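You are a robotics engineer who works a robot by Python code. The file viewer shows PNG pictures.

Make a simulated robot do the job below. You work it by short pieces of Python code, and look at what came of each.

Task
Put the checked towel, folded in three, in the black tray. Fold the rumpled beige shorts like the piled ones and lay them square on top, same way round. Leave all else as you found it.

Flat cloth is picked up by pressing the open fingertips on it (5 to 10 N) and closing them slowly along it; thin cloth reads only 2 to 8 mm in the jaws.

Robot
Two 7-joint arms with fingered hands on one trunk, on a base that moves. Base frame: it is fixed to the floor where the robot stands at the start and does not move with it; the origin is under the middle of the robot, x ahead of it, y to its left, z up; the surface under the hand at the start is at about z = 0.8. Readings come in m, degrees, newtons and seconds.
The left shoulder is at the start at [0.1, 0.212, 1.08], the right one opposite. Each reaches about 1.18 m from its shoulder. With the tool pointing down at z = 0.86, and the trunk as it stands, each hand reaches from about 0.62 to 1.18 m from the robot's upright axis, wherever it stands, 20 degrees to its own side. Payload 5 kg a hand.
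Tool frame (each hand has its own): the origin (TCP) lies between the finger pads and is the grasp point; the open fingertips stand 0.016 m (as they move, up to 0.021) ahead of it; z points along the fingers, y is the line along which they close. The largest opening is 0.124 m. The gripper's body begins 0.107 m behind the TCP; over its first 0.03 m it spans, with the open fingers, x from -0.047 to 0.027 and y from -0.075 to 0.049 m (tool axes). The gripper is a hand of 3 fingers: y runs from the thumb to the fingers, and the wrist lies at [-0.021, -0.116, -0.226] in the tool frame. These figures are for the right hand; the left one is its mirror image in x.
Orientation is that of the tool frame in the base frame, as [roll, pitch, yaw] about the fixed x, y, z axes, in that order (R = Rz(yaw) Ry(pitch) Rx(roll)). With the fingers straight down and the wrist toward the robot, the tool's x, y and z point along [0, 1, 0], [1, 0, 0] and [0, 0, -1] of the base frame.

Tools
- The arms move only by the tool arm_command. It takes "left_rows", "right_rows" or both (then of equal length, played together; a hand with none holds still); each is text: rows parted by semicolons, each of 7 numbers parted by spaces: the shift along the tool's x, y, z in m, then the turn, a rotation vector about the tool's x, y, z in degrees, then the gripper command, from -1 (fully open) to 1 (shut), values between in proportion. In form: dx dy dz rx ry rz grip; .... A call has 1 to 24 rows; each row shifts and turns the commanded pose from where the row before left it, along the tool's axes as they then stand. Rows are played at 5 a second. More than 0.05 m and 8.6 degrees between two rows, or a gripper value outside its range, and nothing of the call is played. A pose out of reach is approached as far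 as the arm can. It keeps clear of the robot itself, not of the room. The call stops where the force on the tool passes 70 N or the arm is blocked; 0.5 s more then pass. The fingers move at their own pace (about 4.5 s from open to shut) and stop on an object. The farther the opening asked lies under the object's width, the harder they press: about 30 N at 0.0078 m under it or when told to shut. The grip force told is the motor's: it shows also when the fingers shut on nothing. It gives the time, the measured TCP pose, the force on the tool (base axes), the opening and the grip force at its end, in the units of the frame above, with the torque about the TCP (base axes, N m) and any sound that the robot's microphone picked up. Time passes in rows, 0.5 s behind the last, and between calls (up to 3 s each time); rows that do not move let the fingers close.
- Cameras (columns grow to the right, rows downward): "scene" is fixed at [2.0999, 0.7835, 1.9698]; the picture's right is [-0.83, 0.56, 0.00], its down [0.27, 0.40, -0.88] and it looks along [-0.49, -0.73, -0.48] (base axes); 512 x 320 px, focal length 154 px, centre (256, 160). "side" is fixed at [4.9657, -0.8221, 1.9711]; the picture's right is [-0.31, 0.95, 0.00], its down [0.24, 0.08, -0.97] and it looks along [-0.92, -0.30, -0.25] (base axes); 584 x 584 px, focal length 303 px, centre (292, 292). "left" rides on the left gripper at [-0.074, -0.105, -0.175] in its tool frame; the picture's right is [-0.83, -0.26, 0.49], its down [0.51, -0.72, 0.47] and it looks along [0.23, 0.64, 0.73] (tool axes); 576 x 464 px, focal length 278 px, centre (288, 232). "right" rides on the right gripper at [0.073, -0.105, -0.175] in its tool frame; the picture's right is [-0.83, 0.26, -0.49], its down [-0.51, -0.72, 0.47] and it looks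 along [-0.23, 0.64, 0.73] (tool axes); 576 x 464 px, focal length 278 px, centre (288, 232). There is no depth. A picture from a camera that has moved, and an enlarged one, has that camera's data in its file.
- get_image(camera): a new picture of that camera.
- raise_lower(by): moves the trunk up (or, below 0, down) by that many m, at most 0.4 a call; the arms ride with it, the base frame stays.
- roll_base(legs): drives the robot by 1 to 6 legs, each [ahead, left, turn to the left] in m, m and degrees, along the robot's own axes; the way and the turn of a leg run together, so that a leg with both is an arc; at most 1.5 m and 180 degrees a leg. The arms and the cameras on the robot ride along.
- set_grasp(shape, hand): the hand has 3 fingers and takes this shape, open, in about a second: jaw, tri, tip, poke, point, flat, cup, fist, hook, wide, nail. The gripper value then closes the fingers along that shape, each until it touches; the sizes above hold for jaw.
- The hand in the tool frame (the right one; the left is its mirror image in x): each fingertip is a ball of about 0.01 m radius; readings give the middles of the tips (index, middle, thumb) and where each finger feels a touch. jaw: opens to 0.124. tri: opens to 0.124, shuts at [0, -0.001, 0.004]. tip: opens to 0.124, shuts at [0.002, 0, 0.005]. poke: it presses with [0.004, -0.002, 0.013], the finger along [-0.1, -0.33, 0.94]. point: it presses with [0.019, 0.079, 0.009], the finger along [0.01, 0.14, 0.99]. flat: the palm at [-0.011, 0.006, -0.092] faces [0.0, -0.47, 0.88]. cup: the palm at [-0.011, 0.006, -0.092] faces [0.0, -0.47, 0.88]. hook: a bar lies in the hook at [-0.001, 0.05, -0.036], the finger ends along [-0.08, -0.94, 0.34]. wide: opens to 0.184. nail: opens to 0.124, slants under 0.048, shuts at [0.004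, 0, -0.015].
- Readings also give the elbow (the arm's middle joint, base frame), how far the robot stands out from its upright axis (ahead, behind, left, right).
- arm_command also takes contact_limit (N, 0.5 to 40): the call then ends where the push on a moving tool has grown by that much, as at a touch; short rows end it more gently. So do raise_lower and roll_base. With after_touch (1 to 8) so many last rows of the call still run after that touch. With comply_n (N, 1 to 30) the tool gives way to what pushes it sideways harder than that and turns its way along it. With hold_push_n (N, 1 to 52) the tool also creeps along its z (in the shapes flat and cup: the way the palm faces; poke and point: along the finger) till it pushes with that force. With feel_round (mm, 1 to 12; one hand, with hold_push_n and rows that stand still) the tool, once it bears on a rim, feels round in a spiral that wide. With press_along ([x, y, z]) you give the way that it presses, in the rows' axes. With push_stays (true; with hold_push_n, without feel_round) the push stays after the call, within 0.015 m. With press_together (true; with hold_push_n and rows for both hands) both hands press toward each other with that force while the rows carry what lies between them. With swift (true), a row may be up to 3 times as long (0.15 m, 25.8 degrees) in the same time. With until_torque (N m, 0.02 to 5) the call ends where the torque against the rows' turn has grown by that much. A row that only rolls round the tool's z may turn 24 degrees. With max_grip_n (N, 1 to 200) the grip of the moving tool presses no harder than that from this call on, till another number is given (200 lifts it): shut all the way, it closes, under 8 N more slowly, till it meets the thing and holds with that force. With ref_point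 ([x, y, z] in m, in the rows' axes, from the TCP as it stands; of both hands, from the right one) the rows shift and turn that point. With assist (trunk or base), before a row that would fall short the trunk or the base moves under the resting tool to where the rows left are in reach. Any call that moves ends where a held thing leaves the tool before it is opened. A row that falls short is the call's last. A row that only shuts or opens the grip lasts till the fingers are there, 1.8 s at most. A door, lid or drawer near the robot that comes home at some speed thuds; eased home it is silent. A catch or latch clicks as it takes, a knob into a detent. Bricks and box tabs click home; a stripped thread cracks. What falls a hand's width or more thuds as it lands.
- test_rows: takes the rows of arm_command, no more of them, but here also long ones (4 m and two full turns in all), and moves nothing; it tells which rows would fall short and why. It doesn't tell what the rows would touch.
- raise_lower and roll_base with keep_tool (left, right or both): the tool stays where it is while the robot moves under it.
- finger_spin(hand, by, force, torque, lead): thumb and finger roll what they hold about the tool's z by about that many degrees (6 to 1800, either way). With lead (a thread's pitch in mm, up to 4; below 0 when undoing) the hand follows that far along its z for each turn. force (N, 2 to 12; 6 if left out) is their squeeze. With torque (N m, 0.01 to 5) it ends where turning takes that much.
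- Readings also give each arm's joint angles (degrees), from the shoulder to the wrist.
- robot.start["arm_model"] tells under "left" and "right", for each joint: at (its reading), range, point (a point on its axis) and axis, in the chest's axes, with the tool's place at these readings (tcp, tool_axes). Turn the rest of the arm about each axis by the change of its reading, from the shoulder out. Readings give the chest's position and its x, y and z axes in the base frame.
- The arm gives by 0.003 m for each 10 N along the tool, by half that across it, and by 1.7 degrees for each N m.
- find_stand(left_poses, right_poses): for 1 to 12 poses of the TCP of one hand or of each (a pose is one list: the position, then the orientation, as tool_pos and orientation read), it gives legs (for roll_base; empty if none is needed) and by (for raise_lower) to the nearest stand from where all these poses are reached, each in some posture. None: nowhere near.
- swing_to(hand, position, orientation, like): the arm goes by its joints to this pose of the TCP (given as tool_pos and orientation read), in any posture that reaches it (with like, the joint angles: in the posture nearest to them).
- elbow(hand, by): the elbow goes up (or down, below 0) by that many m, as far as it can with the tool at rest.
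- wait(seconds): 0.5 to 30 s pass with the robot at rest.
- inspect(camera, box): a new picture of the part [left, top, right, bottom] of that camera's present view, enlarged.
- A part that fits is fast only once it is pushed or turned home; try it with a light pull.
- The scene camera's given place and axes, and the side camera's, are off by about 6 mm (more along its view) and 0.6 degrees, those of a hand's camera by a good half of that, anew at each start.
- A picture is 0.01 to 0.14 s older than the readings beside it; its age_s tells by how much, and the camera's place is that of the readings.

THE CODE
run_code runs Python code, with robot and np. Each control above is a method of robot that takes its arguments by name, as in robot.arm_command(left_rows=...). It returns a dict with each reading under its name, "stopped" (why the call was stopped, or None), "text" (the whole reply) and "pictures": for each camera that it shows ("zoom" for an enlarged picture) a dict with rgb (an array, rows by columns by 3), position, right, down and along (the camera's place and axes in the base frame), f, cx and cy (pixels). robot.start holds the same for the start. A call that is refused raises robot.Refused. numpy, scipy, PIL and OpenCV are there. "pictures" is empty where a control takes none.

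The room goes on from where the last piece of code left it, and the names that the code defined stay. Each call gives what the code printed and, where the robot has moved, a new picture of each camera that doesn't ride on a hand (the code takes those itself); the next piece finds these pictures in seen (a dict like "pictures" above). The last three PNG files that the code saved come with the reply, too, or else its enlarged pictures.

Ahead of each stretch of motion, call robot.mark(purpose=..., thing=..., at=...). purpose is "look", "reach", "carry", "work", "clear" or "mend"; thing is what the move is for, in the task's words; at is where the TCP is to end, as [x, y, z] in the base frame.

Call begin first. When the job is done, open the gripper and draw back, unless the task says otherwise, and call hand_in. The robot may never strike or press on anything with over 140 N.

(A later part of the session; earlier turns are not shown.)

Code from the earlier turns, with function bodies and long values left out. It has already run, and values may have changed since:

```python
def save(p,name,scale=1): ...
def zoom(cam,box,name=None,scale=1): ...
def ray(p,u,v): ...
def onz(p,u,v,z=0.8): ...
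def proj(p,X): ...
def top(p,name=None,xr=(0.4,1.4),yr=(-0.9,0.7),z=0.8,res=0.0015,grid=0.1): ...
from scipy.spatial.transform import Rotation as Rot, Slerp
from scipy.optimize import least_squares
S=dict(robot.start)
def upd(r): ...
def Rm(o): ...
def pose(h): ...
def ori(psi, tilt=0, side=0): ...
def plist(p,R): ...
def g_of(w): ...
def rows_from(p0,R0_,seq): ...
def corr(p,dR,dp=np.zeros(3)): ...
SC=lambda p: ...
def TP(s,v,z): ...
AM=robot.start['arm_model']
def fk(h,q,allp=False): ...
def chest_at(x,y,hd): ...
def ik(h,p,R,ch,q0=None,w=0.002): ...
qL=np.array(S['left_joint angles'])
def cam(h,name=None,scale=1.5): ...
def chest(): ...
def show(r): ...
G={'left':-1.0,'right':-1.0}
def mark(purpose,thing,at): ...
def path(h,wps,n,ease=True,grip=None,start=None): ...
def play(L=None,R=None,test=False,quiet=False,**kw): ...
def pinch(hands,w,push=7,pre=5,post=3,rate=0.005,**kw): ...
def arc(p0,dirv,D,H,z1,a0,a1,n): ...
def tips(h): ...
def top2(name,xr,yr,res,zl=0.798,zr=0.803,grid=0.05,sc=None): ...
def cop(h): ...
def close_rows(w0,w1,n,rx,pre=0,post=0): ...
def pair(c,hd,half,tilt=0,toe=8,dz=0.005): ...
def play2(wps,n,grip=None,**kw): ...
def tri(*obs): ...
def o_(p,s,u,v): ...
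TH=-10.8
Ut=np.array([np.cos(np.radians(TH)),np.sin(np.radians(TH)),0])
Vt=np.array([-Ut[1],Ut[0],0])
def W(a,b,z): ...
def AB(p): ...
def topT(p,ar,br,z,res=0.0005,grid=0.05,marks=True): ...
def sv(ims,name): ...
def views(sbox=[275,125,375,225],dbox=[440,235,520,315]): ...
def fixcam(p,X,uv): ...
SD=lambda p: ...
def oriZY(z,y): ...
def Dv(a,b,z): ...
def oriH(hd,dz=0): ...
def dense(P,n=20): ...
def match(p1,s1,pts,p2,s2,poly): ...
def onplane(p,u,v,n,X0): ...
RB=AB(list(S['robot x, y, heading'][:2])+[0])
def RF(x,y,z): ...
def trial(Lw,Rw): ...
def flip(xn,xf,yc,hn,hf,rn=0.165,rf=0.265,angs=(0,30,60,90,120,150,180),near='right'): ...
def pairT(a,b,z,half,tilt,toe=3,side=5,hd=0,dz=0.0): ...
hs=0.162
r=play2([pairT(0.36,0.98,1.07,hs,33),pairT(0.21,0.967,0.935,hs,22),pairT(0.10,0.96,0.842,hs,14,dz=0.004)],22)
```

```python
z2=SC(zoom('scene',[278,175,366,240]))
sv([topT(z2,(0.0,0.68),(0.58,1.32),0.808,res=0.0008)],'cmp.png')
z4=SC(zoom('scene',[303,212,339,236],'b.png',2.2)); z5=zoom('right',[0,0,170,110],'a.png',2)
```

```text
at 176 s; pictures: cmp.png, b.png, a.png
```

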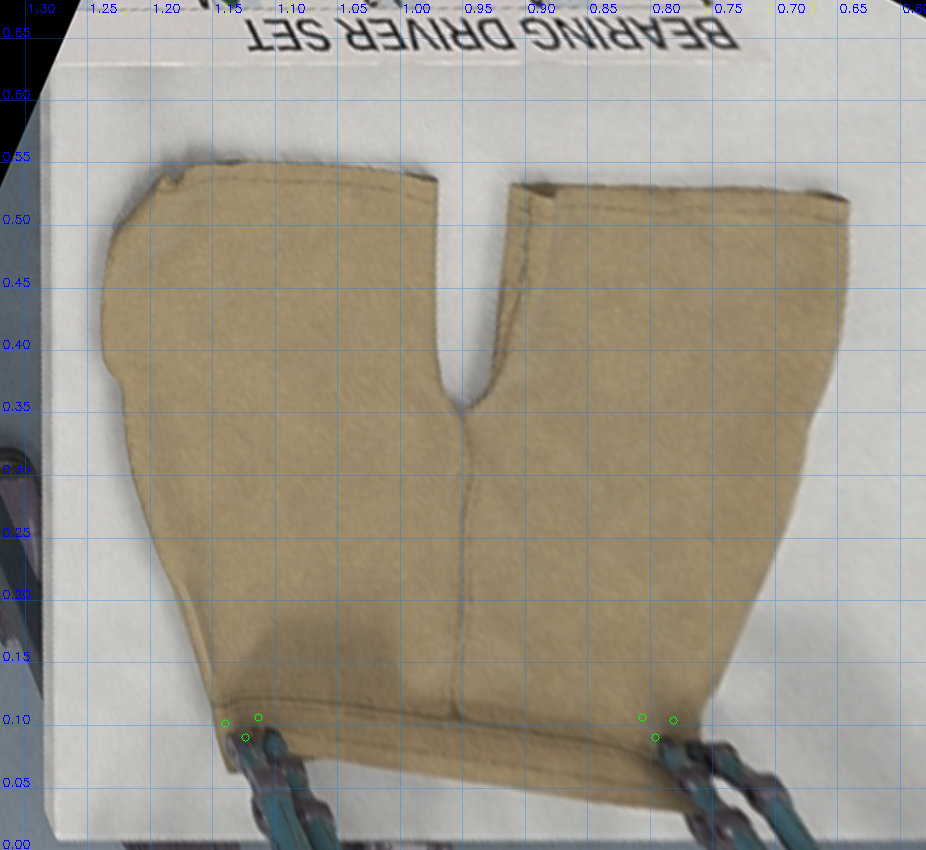

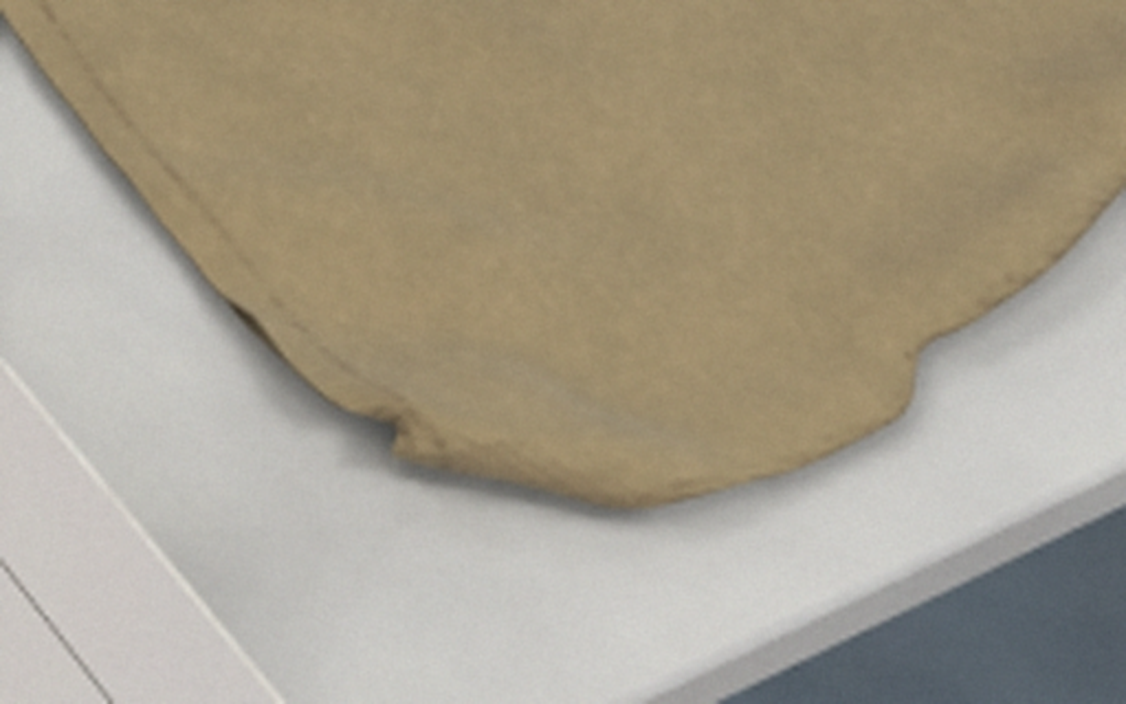

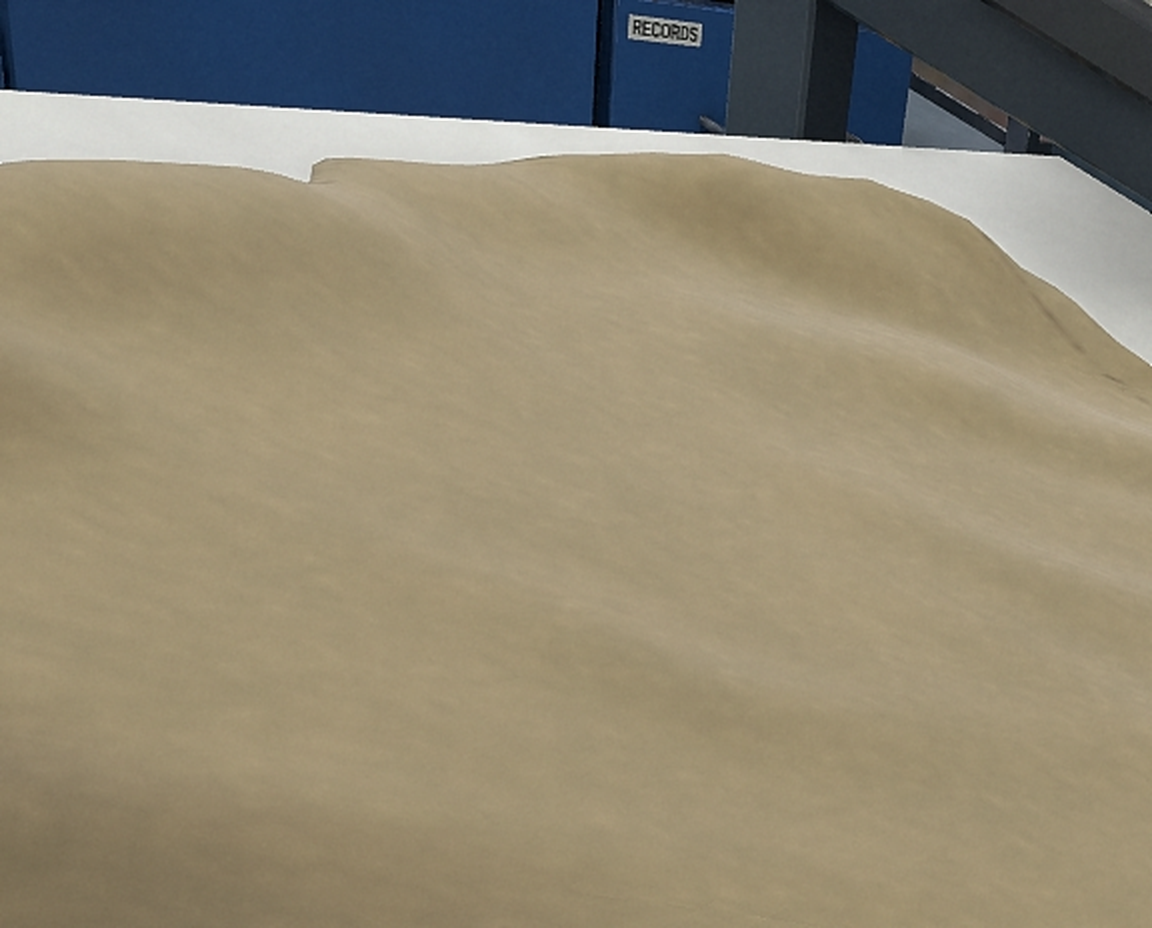

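```python
def caps(h,q,ch=None):
    ch=ch or chest(); P,Q,pts=fk(h,q,True); P=ch[0]+ch[1]@P; Q=ch[1]@Q; pts=ch[0]+pts@ch[1].T
    sx=1 if h=='right' else -1
    T=lambda x,y,z:P+Q@np.array([sx*x,y,z])
    sh,el,wr=pts[1],pts[3],pts[5]; f=lambda t:el+(wr-el)*t
    return {'upper':(sh,el,0.065),'elbow':(el,el,0.08),'bulb':(f(0.35),f(0.62),0.085),'fore':(el,wr,0.05),'wrist':(wr,wr,0.06),'hand':(wr,T(0,0,-0.11),0.045),
            'fing':(T(0,0.035,-0.09),T(0,0.03,-0.02),0.028),'thumb':(T(0,-0.06,-0.1),T(0,-0.02,0),0.022),'cam':(T(0.073,-0.105,-0.175),T(0,-0.08,-0.18),0.025)}
def segd(a0,a1,b0,b1):
    A=np.linspace(a0,a1,12);B=np.linspace(b0,b1,12); return np.min(np.linalg.norm(A[:,None]-B[None],axis=-1))
def clear(ql,qr,ch=None):
    cl,cr=caps('left',ql,ch),caps('right',qr,ch)
    d,k1,k2=min((segd(a[0],a[1],b[0],b[1])-a[2]-b[2],k1,k2) for k1,a in cl.items() for k2,b in cr.items())
    low=min((min(c[0][2],c[1][2])-c[2],h+k) for h,C in(('L',cl),('R',cr)) for k,c in C.items() if k not in('fing','thumb'))
    return round(float(d),3),k1,k2,round(float(low[0]),3),low[1]
def ike(h,p,R,ez,q0=None,ch=None):
    ch=ch or chest(); m=AM[h]; lo,hi=np.array(m['range']).T
    pc=ch[1].T@(np.array(p)-ch[0]); Rc=ch[1].T@R.as_matrix(); q0=np.array(S[h+'_joint angles'] if q0 is None else q0,float)
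    def f(q):
        P,Q,pts=fk(h,q,True)
        return np.r_[(P-pc),0.3*Rot.from_matrix(Rc.T@Q).as_rotvec(),0.03*((ch[0]+ch[1]@pts[3])[2]-ez)]
    s=least_squares(f,np.clip(q0,lo+1,hi-1),bounds=(lo,hi),x_scale=50,max_nfev=80); e=f(s.x)
    return s.x,np.linalg.norm(e[:6])
for hr,sr in((3,5),(35,15),(50,25)):
  qr,e=ike('right',W(0.10,0.798,0.845),ori(TH+hr,5,side=sr),1.0)
  for hl in(-5,-25,-45):
    for ez in(1.0,1.1,1.2):
        ql,e2=ike('left',W(0.465,0.68,0.82),ori(TH+hl),ez,qL)
        print(hr,sr,hl,ez,round(e,3),round(e2,3),clear(ql,qr),ql.round(0))
```

```text
3 5 -5 1.0 0.0 0.0 (0.014, 'bulb', 'hand', 0.885, 'Lhand') [115.  -5. -69.  48.  41. -71.  46.]
3 5 -5 1.1 0.0 0.0 (0.049, 'bulb', 'hand', 0.885, 'Lhand') [ 130.   -4. -104.   48.   72.  -58.   56.]
3 5 -5 1.2 0.0 0.0 (0.064, 'bulb', 'hand', 0.885, 'Lhand') [ 145.  -15. -147.   48.  118.  -38.   54.]
3 5 -25 1.0 0.0 0.0 (0.039, 'bulb', 'hand', 0.885, 'Lhand') [115.  -3. -69.  47.  53. -63.  23.]
3 5 -25 1.1 0.0 0.0 (0.07, 'bulb', 'hand', 0.885, 'Lhand') [ 130.   -2. -104.   47.   84.  -49.   30.]
3 5 -25 1.2 0.0 0.0 (0.08, 'bulb', 'hand', 0.885, 'Lhand') [ 145.  -12. -147.   47.  137.  -30.   20.]
3 5 -45 1.0 0.0 0.0 (0.051, 'bulb', 'hand', 0.885, 'Lhand') [115.  -4. -63.  41.  65. -61.  -6.]
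3 5 -45 1.1 0.0 0.0 (0.084, 'bulb', 'hand', 0.885, 'Lhand') [ 130.   -2. -107.   41.  108.  -45.   -5.]
3 5 -45 1.2 0.0 0.0 (0.088, 'bulb', 'hand', 0.885, 'Lhand') [ 141.  -11. -147.   41.  163.  -34.  -23.]
35 15 -5 1.0 0.0 0.0 (0.015, 'bulb', 'fing', 0.885, 'Lhand') [115.  -5. -69.  48.  41. -71.  46.]
35 15 -5 1.1 0.0 0.0 (0.05, 'bulb', 'hand', 0.885, 'Lhand') [ 130.   -4. -104.   48.   72.  -58.   56.]
35 15 -5 1.2 0.0 0.0 (0.063, 'bulb', 'hand', 0.885, 'Lhand') [ 145.  -15. -147.   48.  118.  -38.   54.]
35 15 -25 1.0 0.0 0.0 (0.038, 'bulb', 'fing', 0.885, 'Lhand') [115.  -3. -69.  47.  53. -63.  23.]
35 15 -25 1.1 0.0 0.0 (0.071, 'bulb', 'fing', 0.885, 'Lhand') [ 130.   -2. -104.   47.   84.  -49.   30.]
35 15 -25 1.2 0.0 0.0 (0.079, 'bulb', 'hand', 0.885, 'Lhand') [ 145.  -12. -147.   47.  137.  -30.   20.]
35 15 -45 1.0 0.0 0.0 (0.05, 'bulb', 'fing', 0.885, 'Lhand') [115.  -4. -63.  41.  65. -61.  -6.]
35 15 -45 1.1 0.0 0.0 (0.086, 'bulb', 'fing', 0.885, 'Lhand') [ 130.   -2. -107.   41.  108.  -45.   -5.]
35 15 -45 1.2 0.0 0.0 (0.09, 'bulb', 'hand', 0.885, 'Lhand') [ 141.  -11. -147.   41.  163.  -34.  -23.]
50 25 -5 1.0 0.0 0.0 (0.014, 'bulb', 'fing', 0.885, 'Lhand') [115.  -5. -69.  48.  41. -71.  46.]
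50 25 -5 1.1 0.0 0.0 (0.046, 'bulb', 'hand', 0.885, 'Lhand') [ 130.   -4. -104.   48.   72.  -58.   56.]
50 25 -5 1.2 0.0 0.0 (0.057, 'bulb', 'hand', 0.885, 'Lhand') [ 145.  -15. -147.   48.  118.  -38.   54.]
50 25 -25 1.0 0.0 0.0 (0.036, 'bulb', 'fing', 0.885, 'Lhand') [115.  -3. -69.  47.  53. -63.  23.]
50 25 -25 1.1 0.0 0.0 (0.067, 'bulb', 'hand', 0.885, 'Lhand') [ 130.   -2. -104.   47.   84.  -49.   30.]
50 25 -25 1.2 0.0 0.0 (0.075, 'bulb', 'hand', 0.885, 'Lhand') [ 145.  -12. -147.   47.  137.  -30.   20.]
50 25 -45 1.0 0.0 0.0 (0.049, 'bulb', 'fing', 0.885, 'Lhand') [115.  -4. -63.  41.  65. -61.  -6.]
50 25 -45 1.1 0.0 0.0 (0.084, 'bulb', 'fing', 0.885, 'Lhand') [ 130.   -2. -107.   41.  108.  -45.   -5.]
50 25 -45 1.2 0.0 0.0 (0.088, 'bulb', 'hand', 0.885, 'Lhand') [ 141.  -11. -147.   41.  163.  -34.  -23.]
at 176 s; pictures: none, as the robot has not moved
```

```python
p0,R0_=pose('left'); a0,b0,z0_=AB(p0)
mark('clear','beige shorts',W(0.10,1.12,0.9))
Ls=path('left',[(W(a0-0.004,b0-0.002,0.832),ori(TH-3,10,side=-5))],3,grip=[g_of(0.006),g_of(0.012),g_of(0.018)])
Ls+=path('left',[(W(a0-0.022,b0-0.002,0.834),ori(TH-3,3,side=-3))],4,start=Ls[-1][:2],grip=[g_of(w) for w in(0.024,0.03,0.036,0.04)])
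Ls+=path('left',[(W(a0-0.02,b0,0.89),ori(TH-5,0))],4,start=Ls[-1][:2],grip=g_of(0.05))
t=play(Ls,None,test=True)
if 'short' not in t:
    r=play(Ls,None)
    mark('reach','beige shorts',W(0.47,0.68,0.83))
    Ls=path('left',[(W(0.22,1.08,0.96),ori(TH-12,0)),(W(0.42,0.88,0.96),ori(TH-22,0))],14,grip=g_of(0.07))
    r=play(Ls,None)
    print(clear(S['left_joint angles'],S['right_joint angles']))
    La=cam('left','l.png'); z2=SC(zoom('scene',[278,175,366,240],'b.png',2.2))
    sv([topT(La,(0.25,0.62),(0.58,1.05),0.803,res=0.0008),topT(z2,(0.25,0.62),(0.58,1.05),0.808,res=0.0008)],'cmp.png')
```

```text
every row is in reach
t 179.0 stopped: None
left [0.708 0.361 0.889] [-179.9, 0.3, 73.9] F [0.2, 0.0, 0.2] open 0.0486 gf 0.1 q [115.8, 71.9, -72.7, 137.4, 61.3, -78.3, 61.1] el [0.4609, 0.8299, 1.0569]
right [0.667 0.034 0.845] [165.7, -5.0, 82.4] F [0.6, 0.4, -0.4] open 0.0 gf 30.1 q [110.6, 53.1, -81.0, 141.2, 30.5, -85.3, 86.3] el [0.3571, -0.4002, 0.999]
  | left joints allow a turn about the tool's z of: [230.0, -100.0]
t 182.2 stopped: None
left [0.998 0.057 0.959] [-179.4, 0.1, 57.3] F [0.0, -0.1, 0.1] open 0.069 gf 0.1 q [125.0, 23.0, -74.1, 74.6, 67.2, -72.2, 29.2] el [0.6769, 0.4952, 1.079]
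right [0.667 0.034 0.844] [166.1, -5.1, 82.3] F [0.6, 0.0, 0.0] open 0.0 gf 29.6 q [110.5, 53.1, -81.0, 141.1, 30.9, -85.2, 86.3] el [0.3571, -0.401, 1.0001]
  | left joints allow a turn about the tool's z of: [80.0, -120.0]
(0.224, 'cam', 'fing', 0.905, 'Rhand')
at 182 s; pictures: scene, side, l.png, b.png, cmp.png
```

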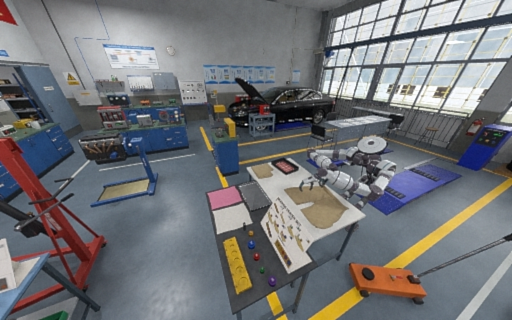

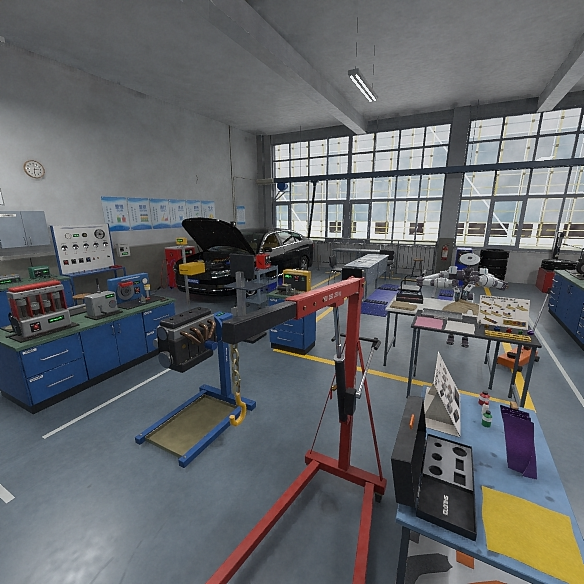

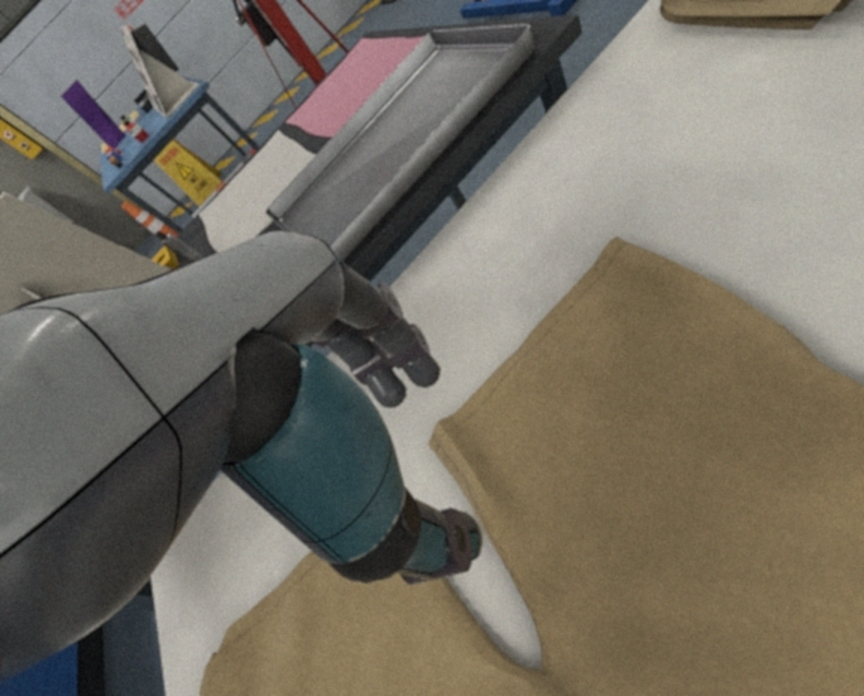

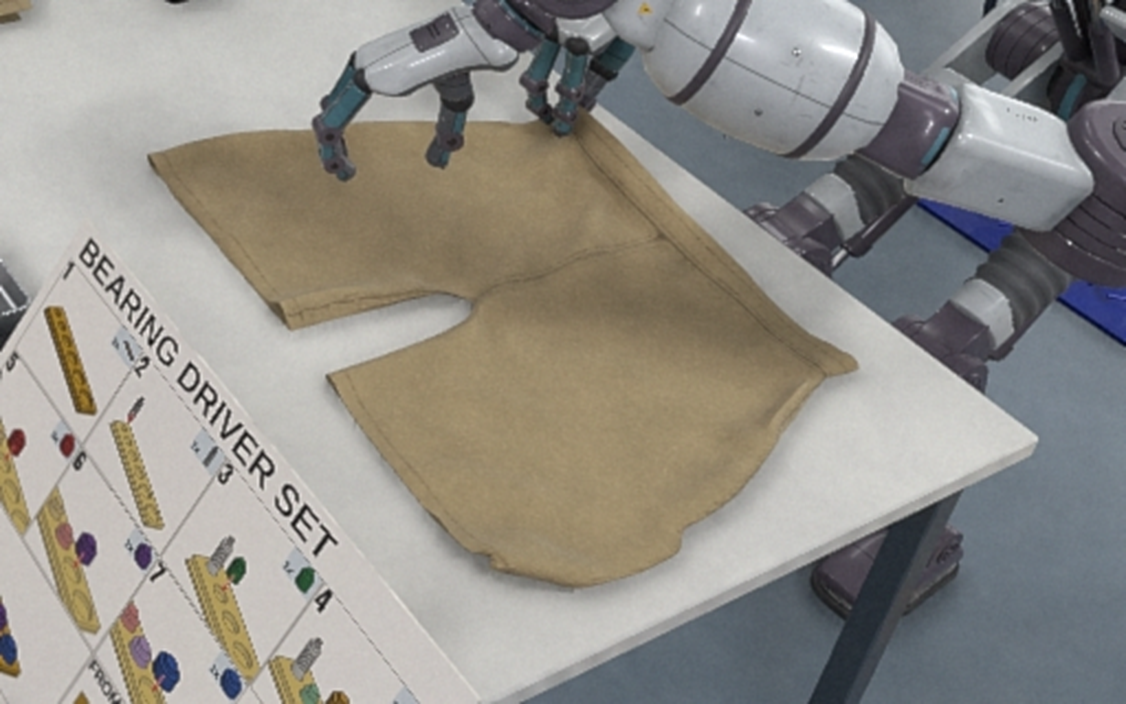

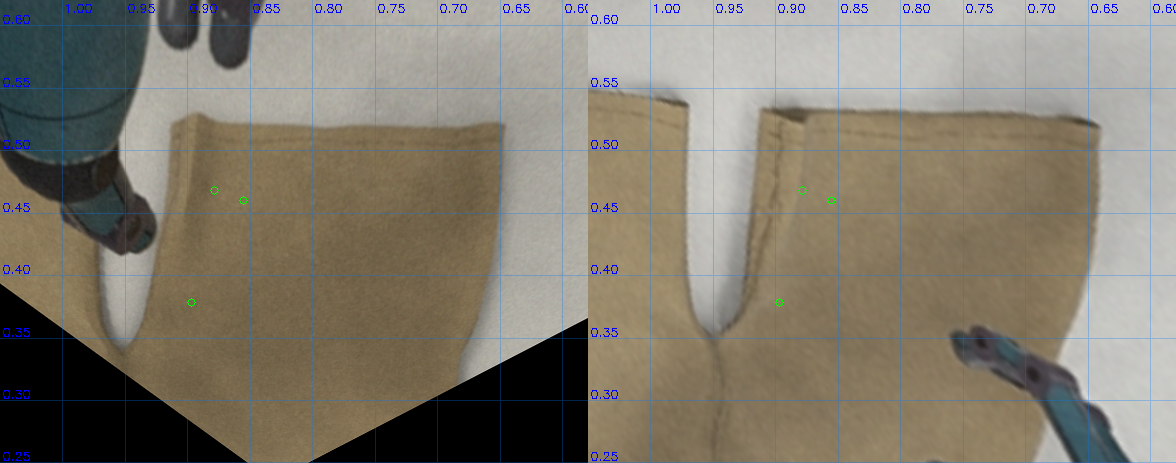

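```python
Ls=path('left',[(W(0.455,0.73,0.92),ori(TH-18,0.6)),(W(0.461,0.683,0.875),ori(TH-16,0.6))],10,grip=g_of(0.08))
t=play(Ls,None,test=True)
if 'short' not in t:
    r=play(Ls,None)
    print(clear(S['left_joint angles'],S['right_joint angles']))
    La=cam('left'); z2=SC(zoom('scene',[270,150,366,222],'b.png',2.2))
    sv([topT(La,(0.33,0.58),(0.58,0.85),0.803,res=0.0005)],'cmp.png')
```

```text
every row is in reach
t 185.0 stopped: None
left [ 1.    -0.144  0.875] [179.0, 0.0, 63.4] F [-0.1, 0.0, 0.0] open 0.0782 gf 0.1 q [122.5, -0.6, -78.5, 51.4, 56.9, -65.8, 38.8] el [0.6639, 0.2991, 1.0551]
right [0.667 0.034 0.845] [166.1, -5.1, 82.3] F [0.7, 0.2, -0.3] open 0.0 gf 29.8 q [110.6, 53.1, -80.9, 141.1, 31.0, -85.2, 86.2] el [0.3571, -0.401, 1.0001]
  | left joints allow a turn about the tool's z of: [50.0, -60.0]
(0.079, 'bulb', 'hand', 0.906, 'Rhand')
at 185 s; pictures: scene, side, b.png, cmp.png
```

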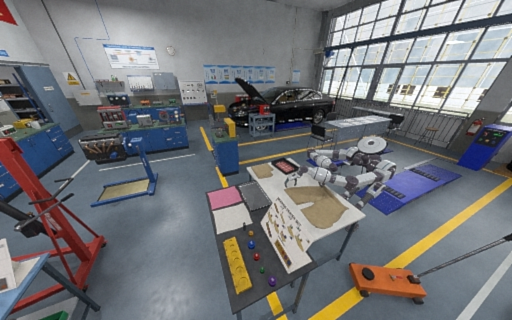

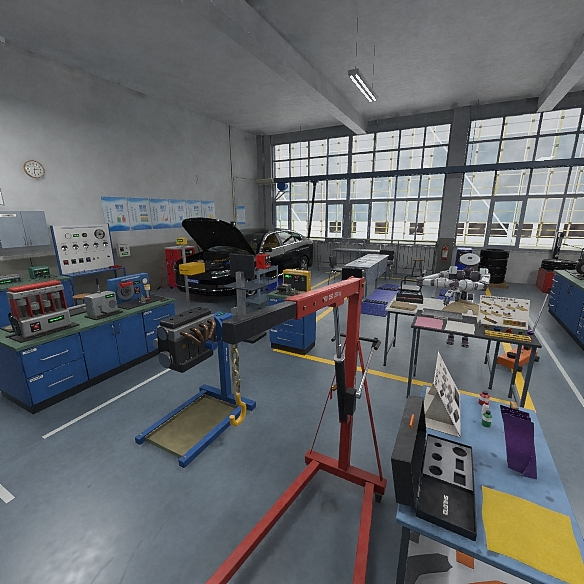

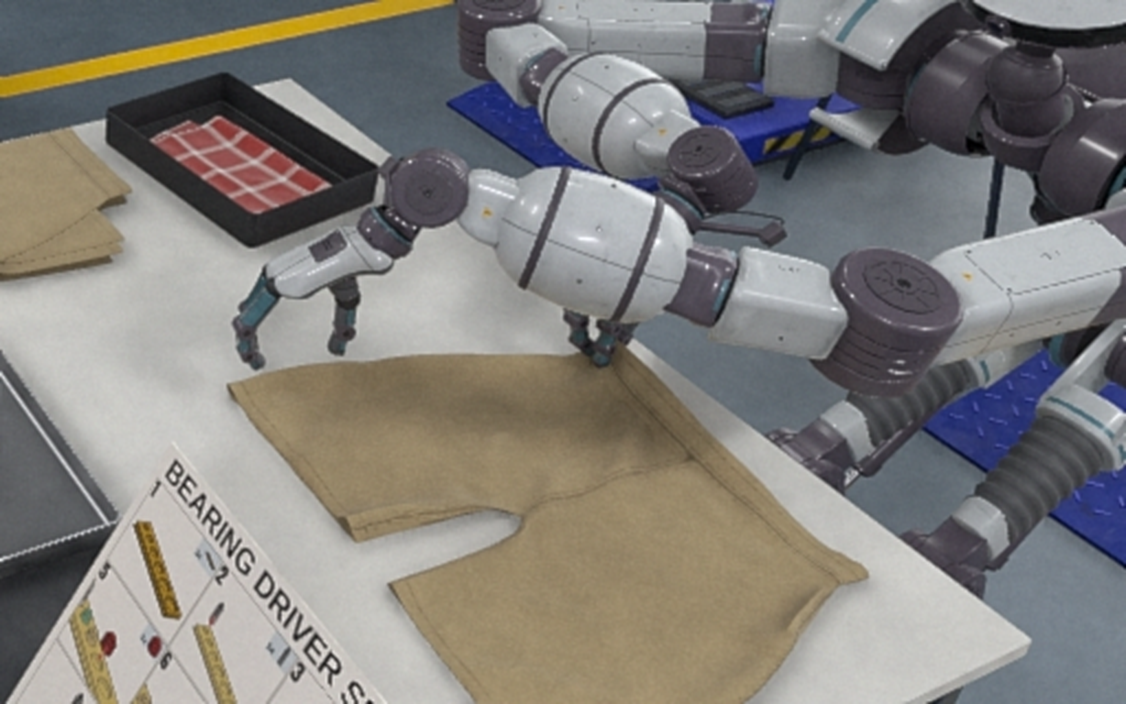

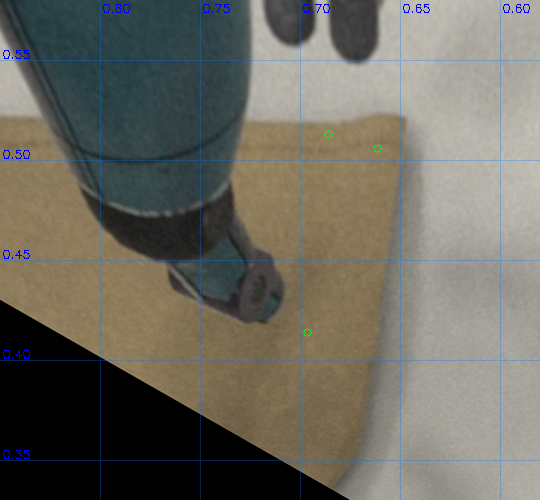

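```python
Ls=path('left',[(W(0.460,0.683,0.828),ori(TH-16,0.5))],6,grip=g_of(0.08))
r=play(Ls,None,quiet=True); print(clear(S['left_joint angles'],S['right_joint angles']),S['left_wrist_force'],S['left_ft_torque'])
F0=np.array(S['left_wrist_force']);T0_=np.array(S['left_ft_torque'])
mark('work','beige shorts',W(0.42,0.694,0.818))
r=upd(robot.arm_command(left_rows=';'.join(['0 0 0.003 0 0 0 %.3f'%g_of(0.08)]+['0 0 0 0 0 0 %.3f'%g_of(0.08)]*5),hold_push_n=8)); show(r)
print(cop('left'),S['left_fingertips'],tips('left')[:,2],clear(S['left_joint angles'],S['right_joint angles']))
cam('left','l.png');
```

```text
(0.059, 'bulb', 'fing', 0.893, 'Lhand') [-0.2, 0.2, 0.2] [-0.01, -0.02, 0.0]
t 188.0 stopped: None
left [ 0.999 -0.144  0.816] [179.3, 0.0, 62.9] F [0.4, 0.1, 7.5] open 0.0782 gf 0.2 q [119.1, -0.7, -80.3, 50.8, 55.3, -62.3, 39.2] el [0.6612, 0.2979, 1.024]
right [0.666 0.035 0.845] [166.0, -5.1, 82.3] F [0.6, 0.3, -0.4] open 0.0 gf 30.2 q [110.6, 53.1, -80.9, 141.1, 31.0, -85.2, 86.2] el [0.3571, -0.401, 1.0001]
  | left_mean force: [0.18, -0.01, 3.11]
  | right_mean force: [0.64, 0.21, -0.43]
  | left joints allow a turn about the tool's z of: [50.0, -50.0]
[ 0.002 -0.001 -0.   ] [[-0.0093, 0.0485, 0.0046], [0.0166, 0.0499, 0.0054], [-0.0004, -0.0505, 0.0031]] [0.811 0.811 0.812] (0.053, 'bulb', 'fing', 0.881, 'Lhand')
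at 188 s; pictures: scene, side, l.png
```

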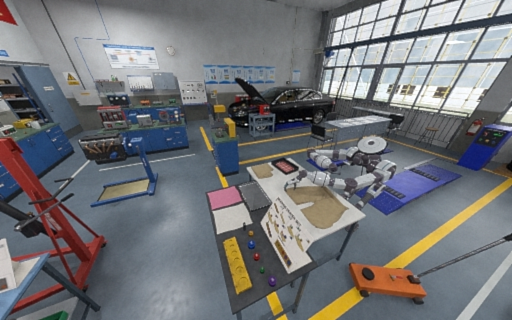

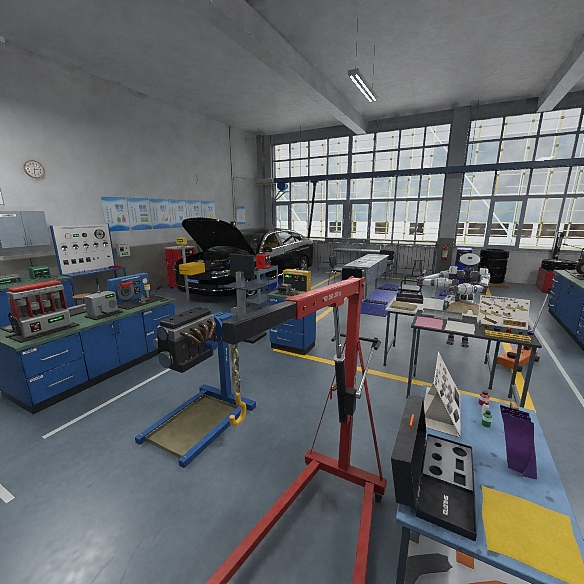

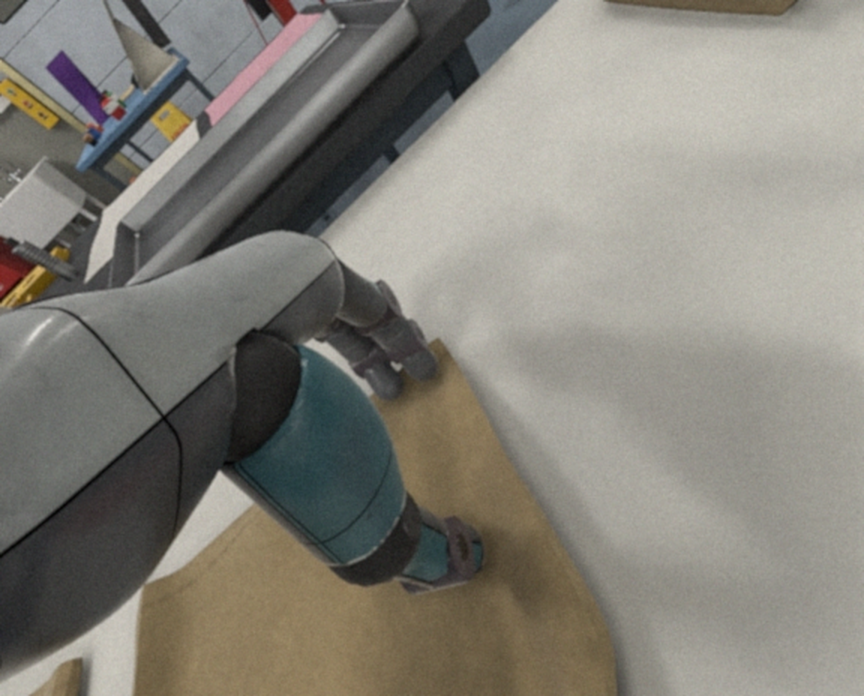

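```python
def gather(w,dy,n,tilt=2.0,post=4):
    out=[]
    for i in range(n):
        out.append('0 %.5f 0 %.3f 0 0 %.3f'%(dy/n,-tilt/6 if i>=n-6 else 0,g_of(w*(1-(i+1)/n))))
    return ';'.join(out+['0 0 0 0 0 0 1']*post)
r=upd(robot.arm_command(left_rows=gather(0.08,-0.036,18),hold_push_n=8)); G['left']=1; show(r)
print(S['left_fingertips'])
La=cam('left','l.png'); zoom('left',[220,200,400,380],'a.png',1.6); z2=SC(zoom('scene',[280,175,320,205],'b.png',2))
```

```text
t 192.8 stopped: None
left [ 0.967 -0.128  0.815] [177.0, 0.2, 63.0] F [0.2, -1.1, 8.9] open 0.0095 gf 29.6 q [117.6, 5.2, -80.7, 64.1, 50.4, -64.4, 47.2] el [0.6699, 0.3471, 1.0118]
right [0.666 0.034 0.845] [166.0, -5.1, 82.3] F [0.5, -0.1, -0.3] open 0.0 gf 29.9 q [110.6, 53.1, -80.9, 141.1, 31.1, -85.2, 86.2] el [0.3571, -0.401, 1.0001]
  | left_mean force: [0.93, -1.1, 8.83]
  | right_mean force: [0.64, -0.14, -0.25]
  | left joints allow a turn about the tool's z of: [70.0, -70.0]
[[-0.0062, 0.0151, 0.0047], [0.0148, 0.0139, 0.0034], [-0.0009, -0.0056, 0.0011]]
at 193 s; pictures: scene, side, l.png, a.png, b.png
```

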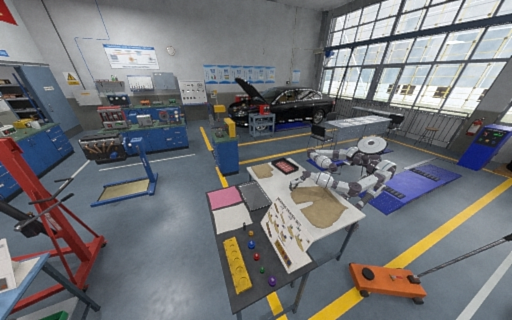

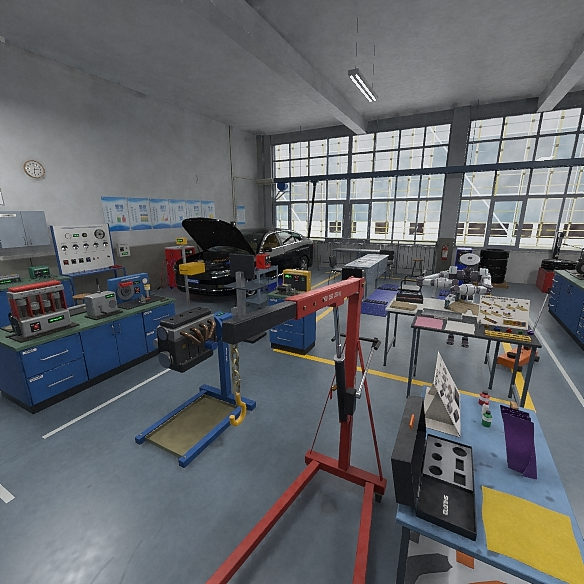

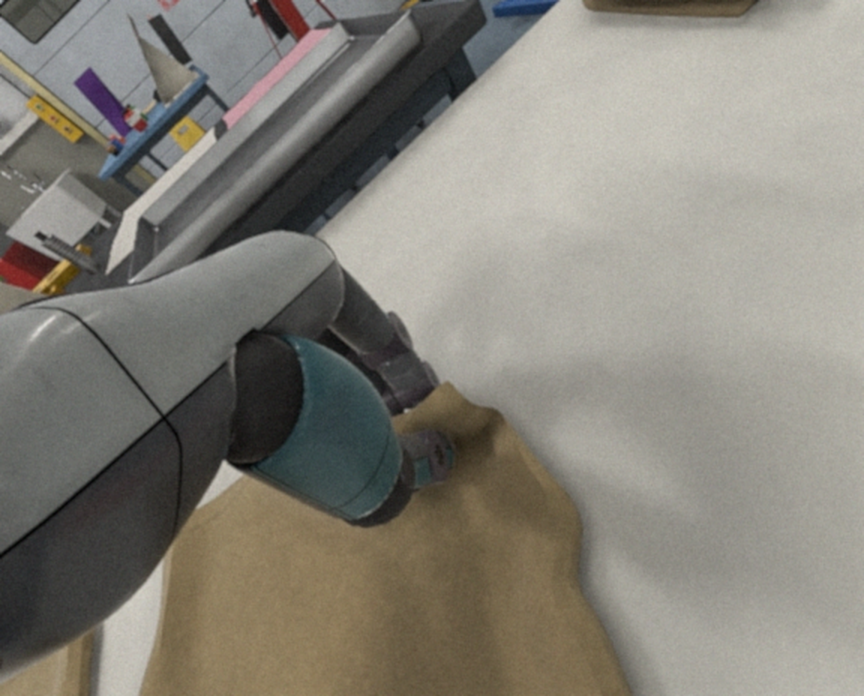

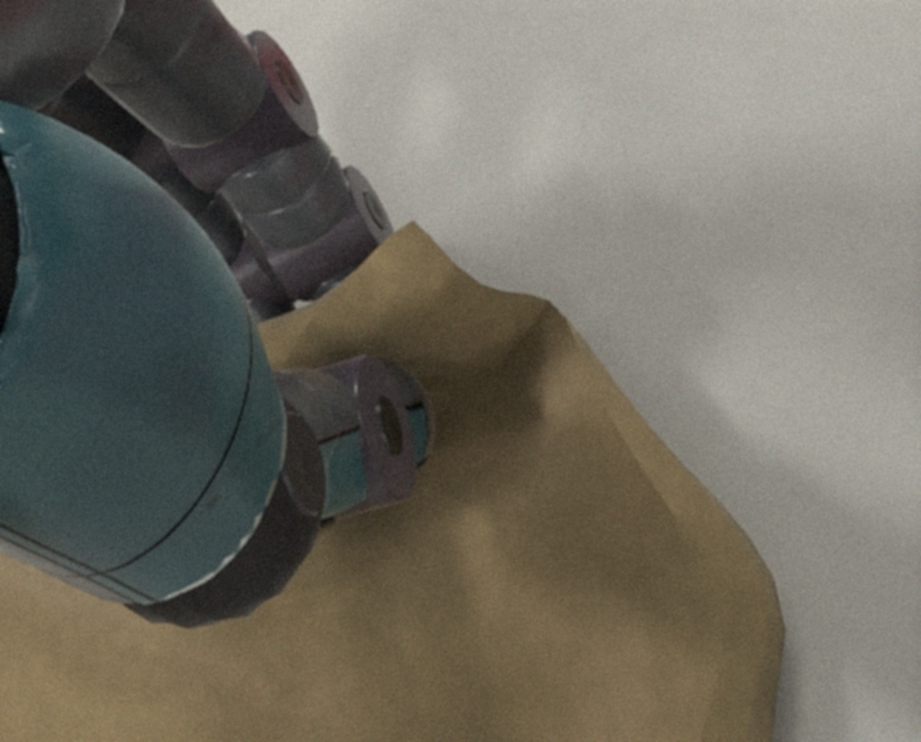

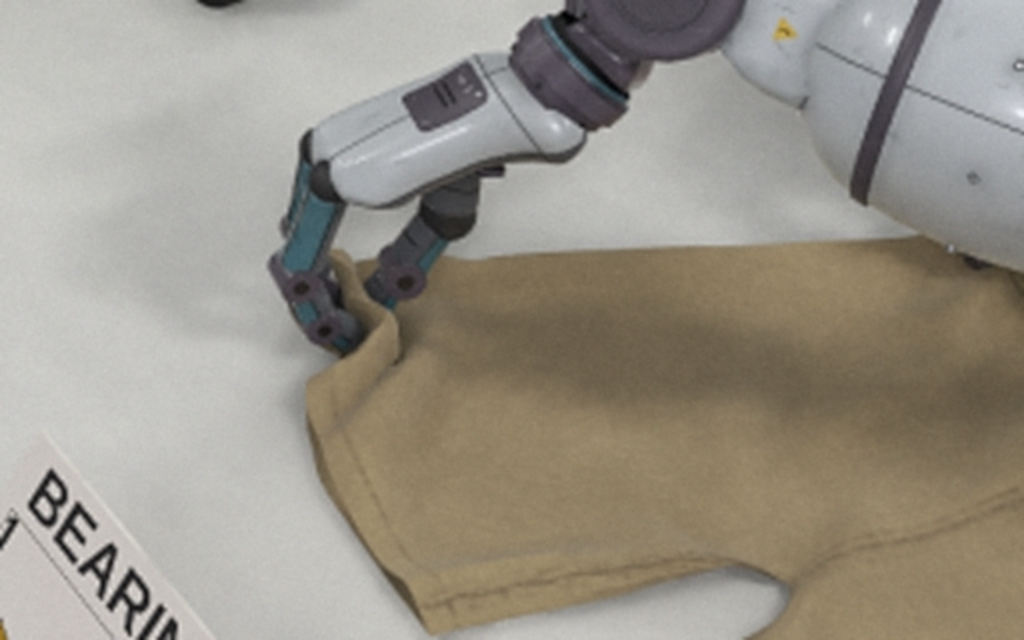

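```python
plA,RlA=pose('left'); prA,RrA=pose('right'); aL,bL,zL=AB(plA); aR,bR,zR=AB(prA); print(AB(plA),AB(prA))
z2=SC(zoom('scene',[278,175,366,240])); sv([topT(z2,(0.0,0.62),(0.58,1.32),0.808,res=0.0008)],'cmp.png')
def flipposes(t,bLf=1.19,bRf=1.112,aLf=0.432,aRf=0.095,phi=62,psi=140):
    th_=np.pi*t; f=(1-np.cos(th_))/2; s=np.sin(th_)
    pl=W(aL+(aLf-aL)*f,bL+(bLf-bL)*f,zL+(0.85-zL)*t+0.195*s)
    Rl=Rot.from_rotvec(-Ut*np.radians(phi)*t)*RlA
    pr=W(aR+(aRf-aR)*f,bR+(bRf-bR)*f,zR+0.002*t+0.105*s)
    Rr=Rot.from_rotvec(-Vt*np.radians(14+6*s))*ori(TH+3+(psi-3)*t,0,side=5*(1-t))
    return (pl,Rl,1),(pr,Rr,1)
ts=np.linspace(0,1,31)[1:]; ts=0.6*ts+0.4*(0.5-0.5*np.cos(np.pi*ts))
FL=[flipposes(t) for t in ts]; Ls=[f[0] for f in FL]; Rs=[f[1] for f in FL]
ql=qr=None
for i in range(0,30,3):
    i=min(i+2,29)
    ql,e1=ike('left',*Ls[i][:2],1.05,ql); qr,e2=ike('right',*Rs[i][:2],1.02,qr)
    print(i,round(e1,3),round(e2,3),clear(ql,qr),ql.round(0),qr.round(0),round(float(np.linalg.norm(Ls[i][0]-Rs[i][0])),3))
print(np.linalg.norm(plA-prA))
play(Ls[:16]+Ls[17::2],Rs[:16]+Rs[17::2],test=True);
```

```text
[0.426 0.693 0.815] [0.1   0.796 0.845]
2 0.0 0.0 (0.064, 'bulb', 'fing', 0.924, 'Lhand') [122.   8. -84.  67.  57. -61.  50.] [114.  55. -80. 141.  35. -78.  76.] 0.342
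5 0.0 0.0 (0.077, 'bulb', 'fing', 0.94, 'Relbow') [122.  12. -77.  71.  58. -62.  48.] [113.  55. -75. 140.  42. -74.  62.] 0.34
8 0.0 0.0 (0.095, 'bulb', 'fing', 0.94, 'Relbow') [121.  18. -71.  75.  62. -62.  46.] [114.  51. -71. 137.  50. -71.  46.] 0.339
11 0.0 0.0 (0.117, 'bulb', 'fing', 0.94, 'Relbow') [121.  27. -67.  79.  70. -59.  43.] [115.  45. -68. 133.  59. -70.  29.] 0.339
14 0.0 0.0 (0.14, 'bulb', 'fing', 0.94, 'Relbow') [120.  36. -66.  80.  82. -53.  36.] [116.  36. -67. 127.  67. -70.  12.] 0.34
17 0.0 0.0 (0.161, 'bulb', 'fing', 0.94, 'Relbow') [120.  45. -70.  79.  99. -45.  25.] [117.  28. -68. 119.  75. -71.  -5.] 0.342
20 0.0 0.0 (0.175, 'bulb', 'fing', 0.94, 'Relbow') [120.  51. -77.  75. 121. -39.   7.] [117.  21. -71. 110.  83. -72. -21.] 0.344
23 0.0 0.0 (0.184, 'bulb', 'fing', 0.94, 'Relbow') [121.  53. -87.  70. 148. -36. -14.] [118.  15. -74. 103.  90. -74. -37.] 0.345
26 0.0 0.0 (0.186, 'bulb', 'fing', 0.899, 'Lwrist') [116.  53. -89.  65. 164. -38. -27.] [118.  12. -77.  97.  96. -76. -50.] 0.346
29 0.0 0.0 (0.184, 'bulb', 'fing', 0.843, 'Lwrist') [107.  51. -78.  61. 164. -41. -31.] [118.  10. -79.  93. 101. -79. -61.] 0.346
0.34346762583975793
every row is in reach
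at 193 s; pictures: scene, side, cmp.png
```

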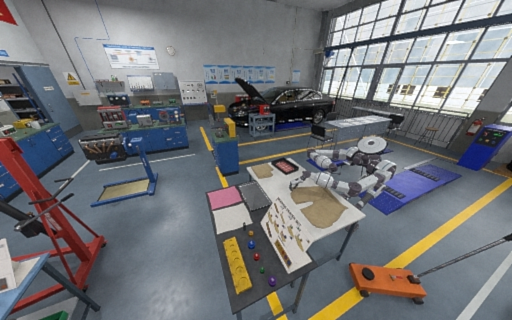

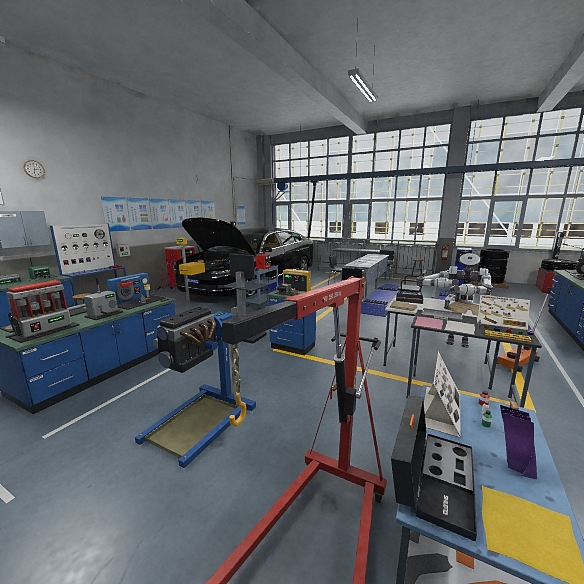

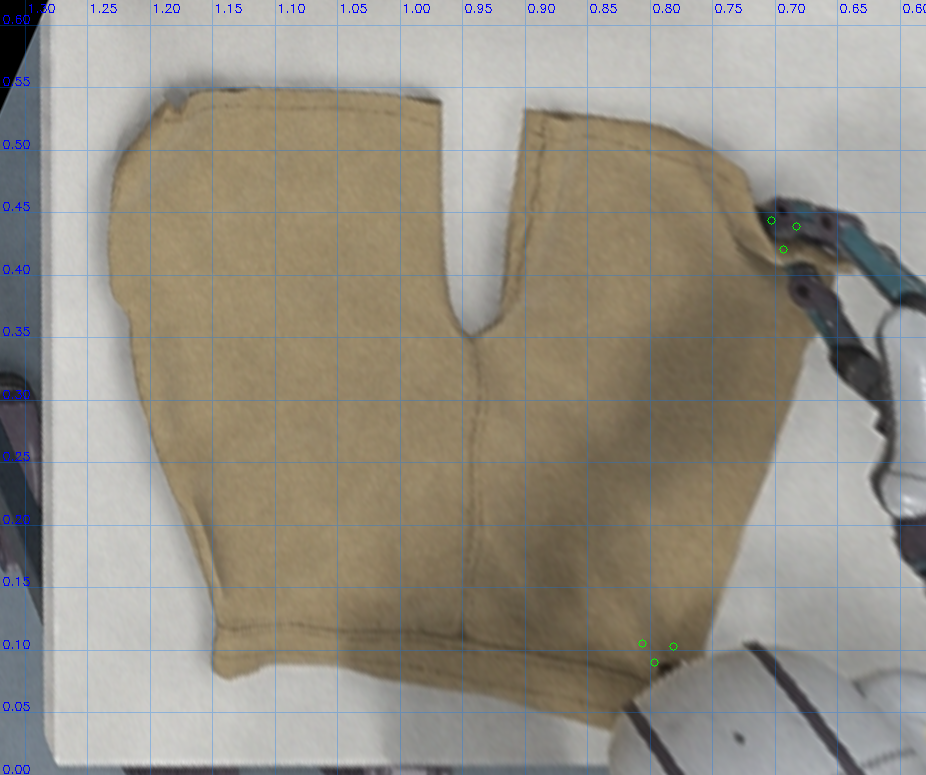

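```python
kw=dict(bLf=1.18,bRf=1.116,aLf=0.446,aRf=0.108,phi=56,psi=145)
FL=[flipposes(t,**kw) for t in ts]; Ls=[f[0] for f in FL]; Rs=[f[1] for f in FL]
mark('work','beige shorts',Ls[-1][0])
r=play(Ls[:17],Rs[:17])
print(clear(S['left_joint angles'],S['right_joint angles']))
z2=SC(zoom('scene',[278,160,366,236],'b.png',2.2)); cam('left','l.png'); cam('right','r.png');
```

```text
t 197.3 stopped: None
left [1.038 0.17  1.02 ] [167.5, 31.0, 60.6] F [-0.7, 0.9, 0.1] open 0.0051 gf 29.9 q [113.6, 37.1, -55.5, 77.4, 81.8, -57.5, 28.6] el [0.638, 0.615, 1.0121]
right [0.709 0.231 0.947] [178.3, 17.8, 164.7] F [0.7, -0.2, -0.3] open 0.0 gf 30.0 q [130.2, 32.8, -83.1, 119.4, 79.4, -57.8, -0.3] el [0.4938, -0.292, 1.1131]
  | left joints allow a turn about the tool's z of: [90.0, -130.0]
  | right joints allow a turn about the tool's z of: [150.0, -180.0]
(0.131, 'bulb', 'fing', 0.933, 'Lelbow')
at 198 s; pictures: scene, side, b.png, l.png, r.png
```

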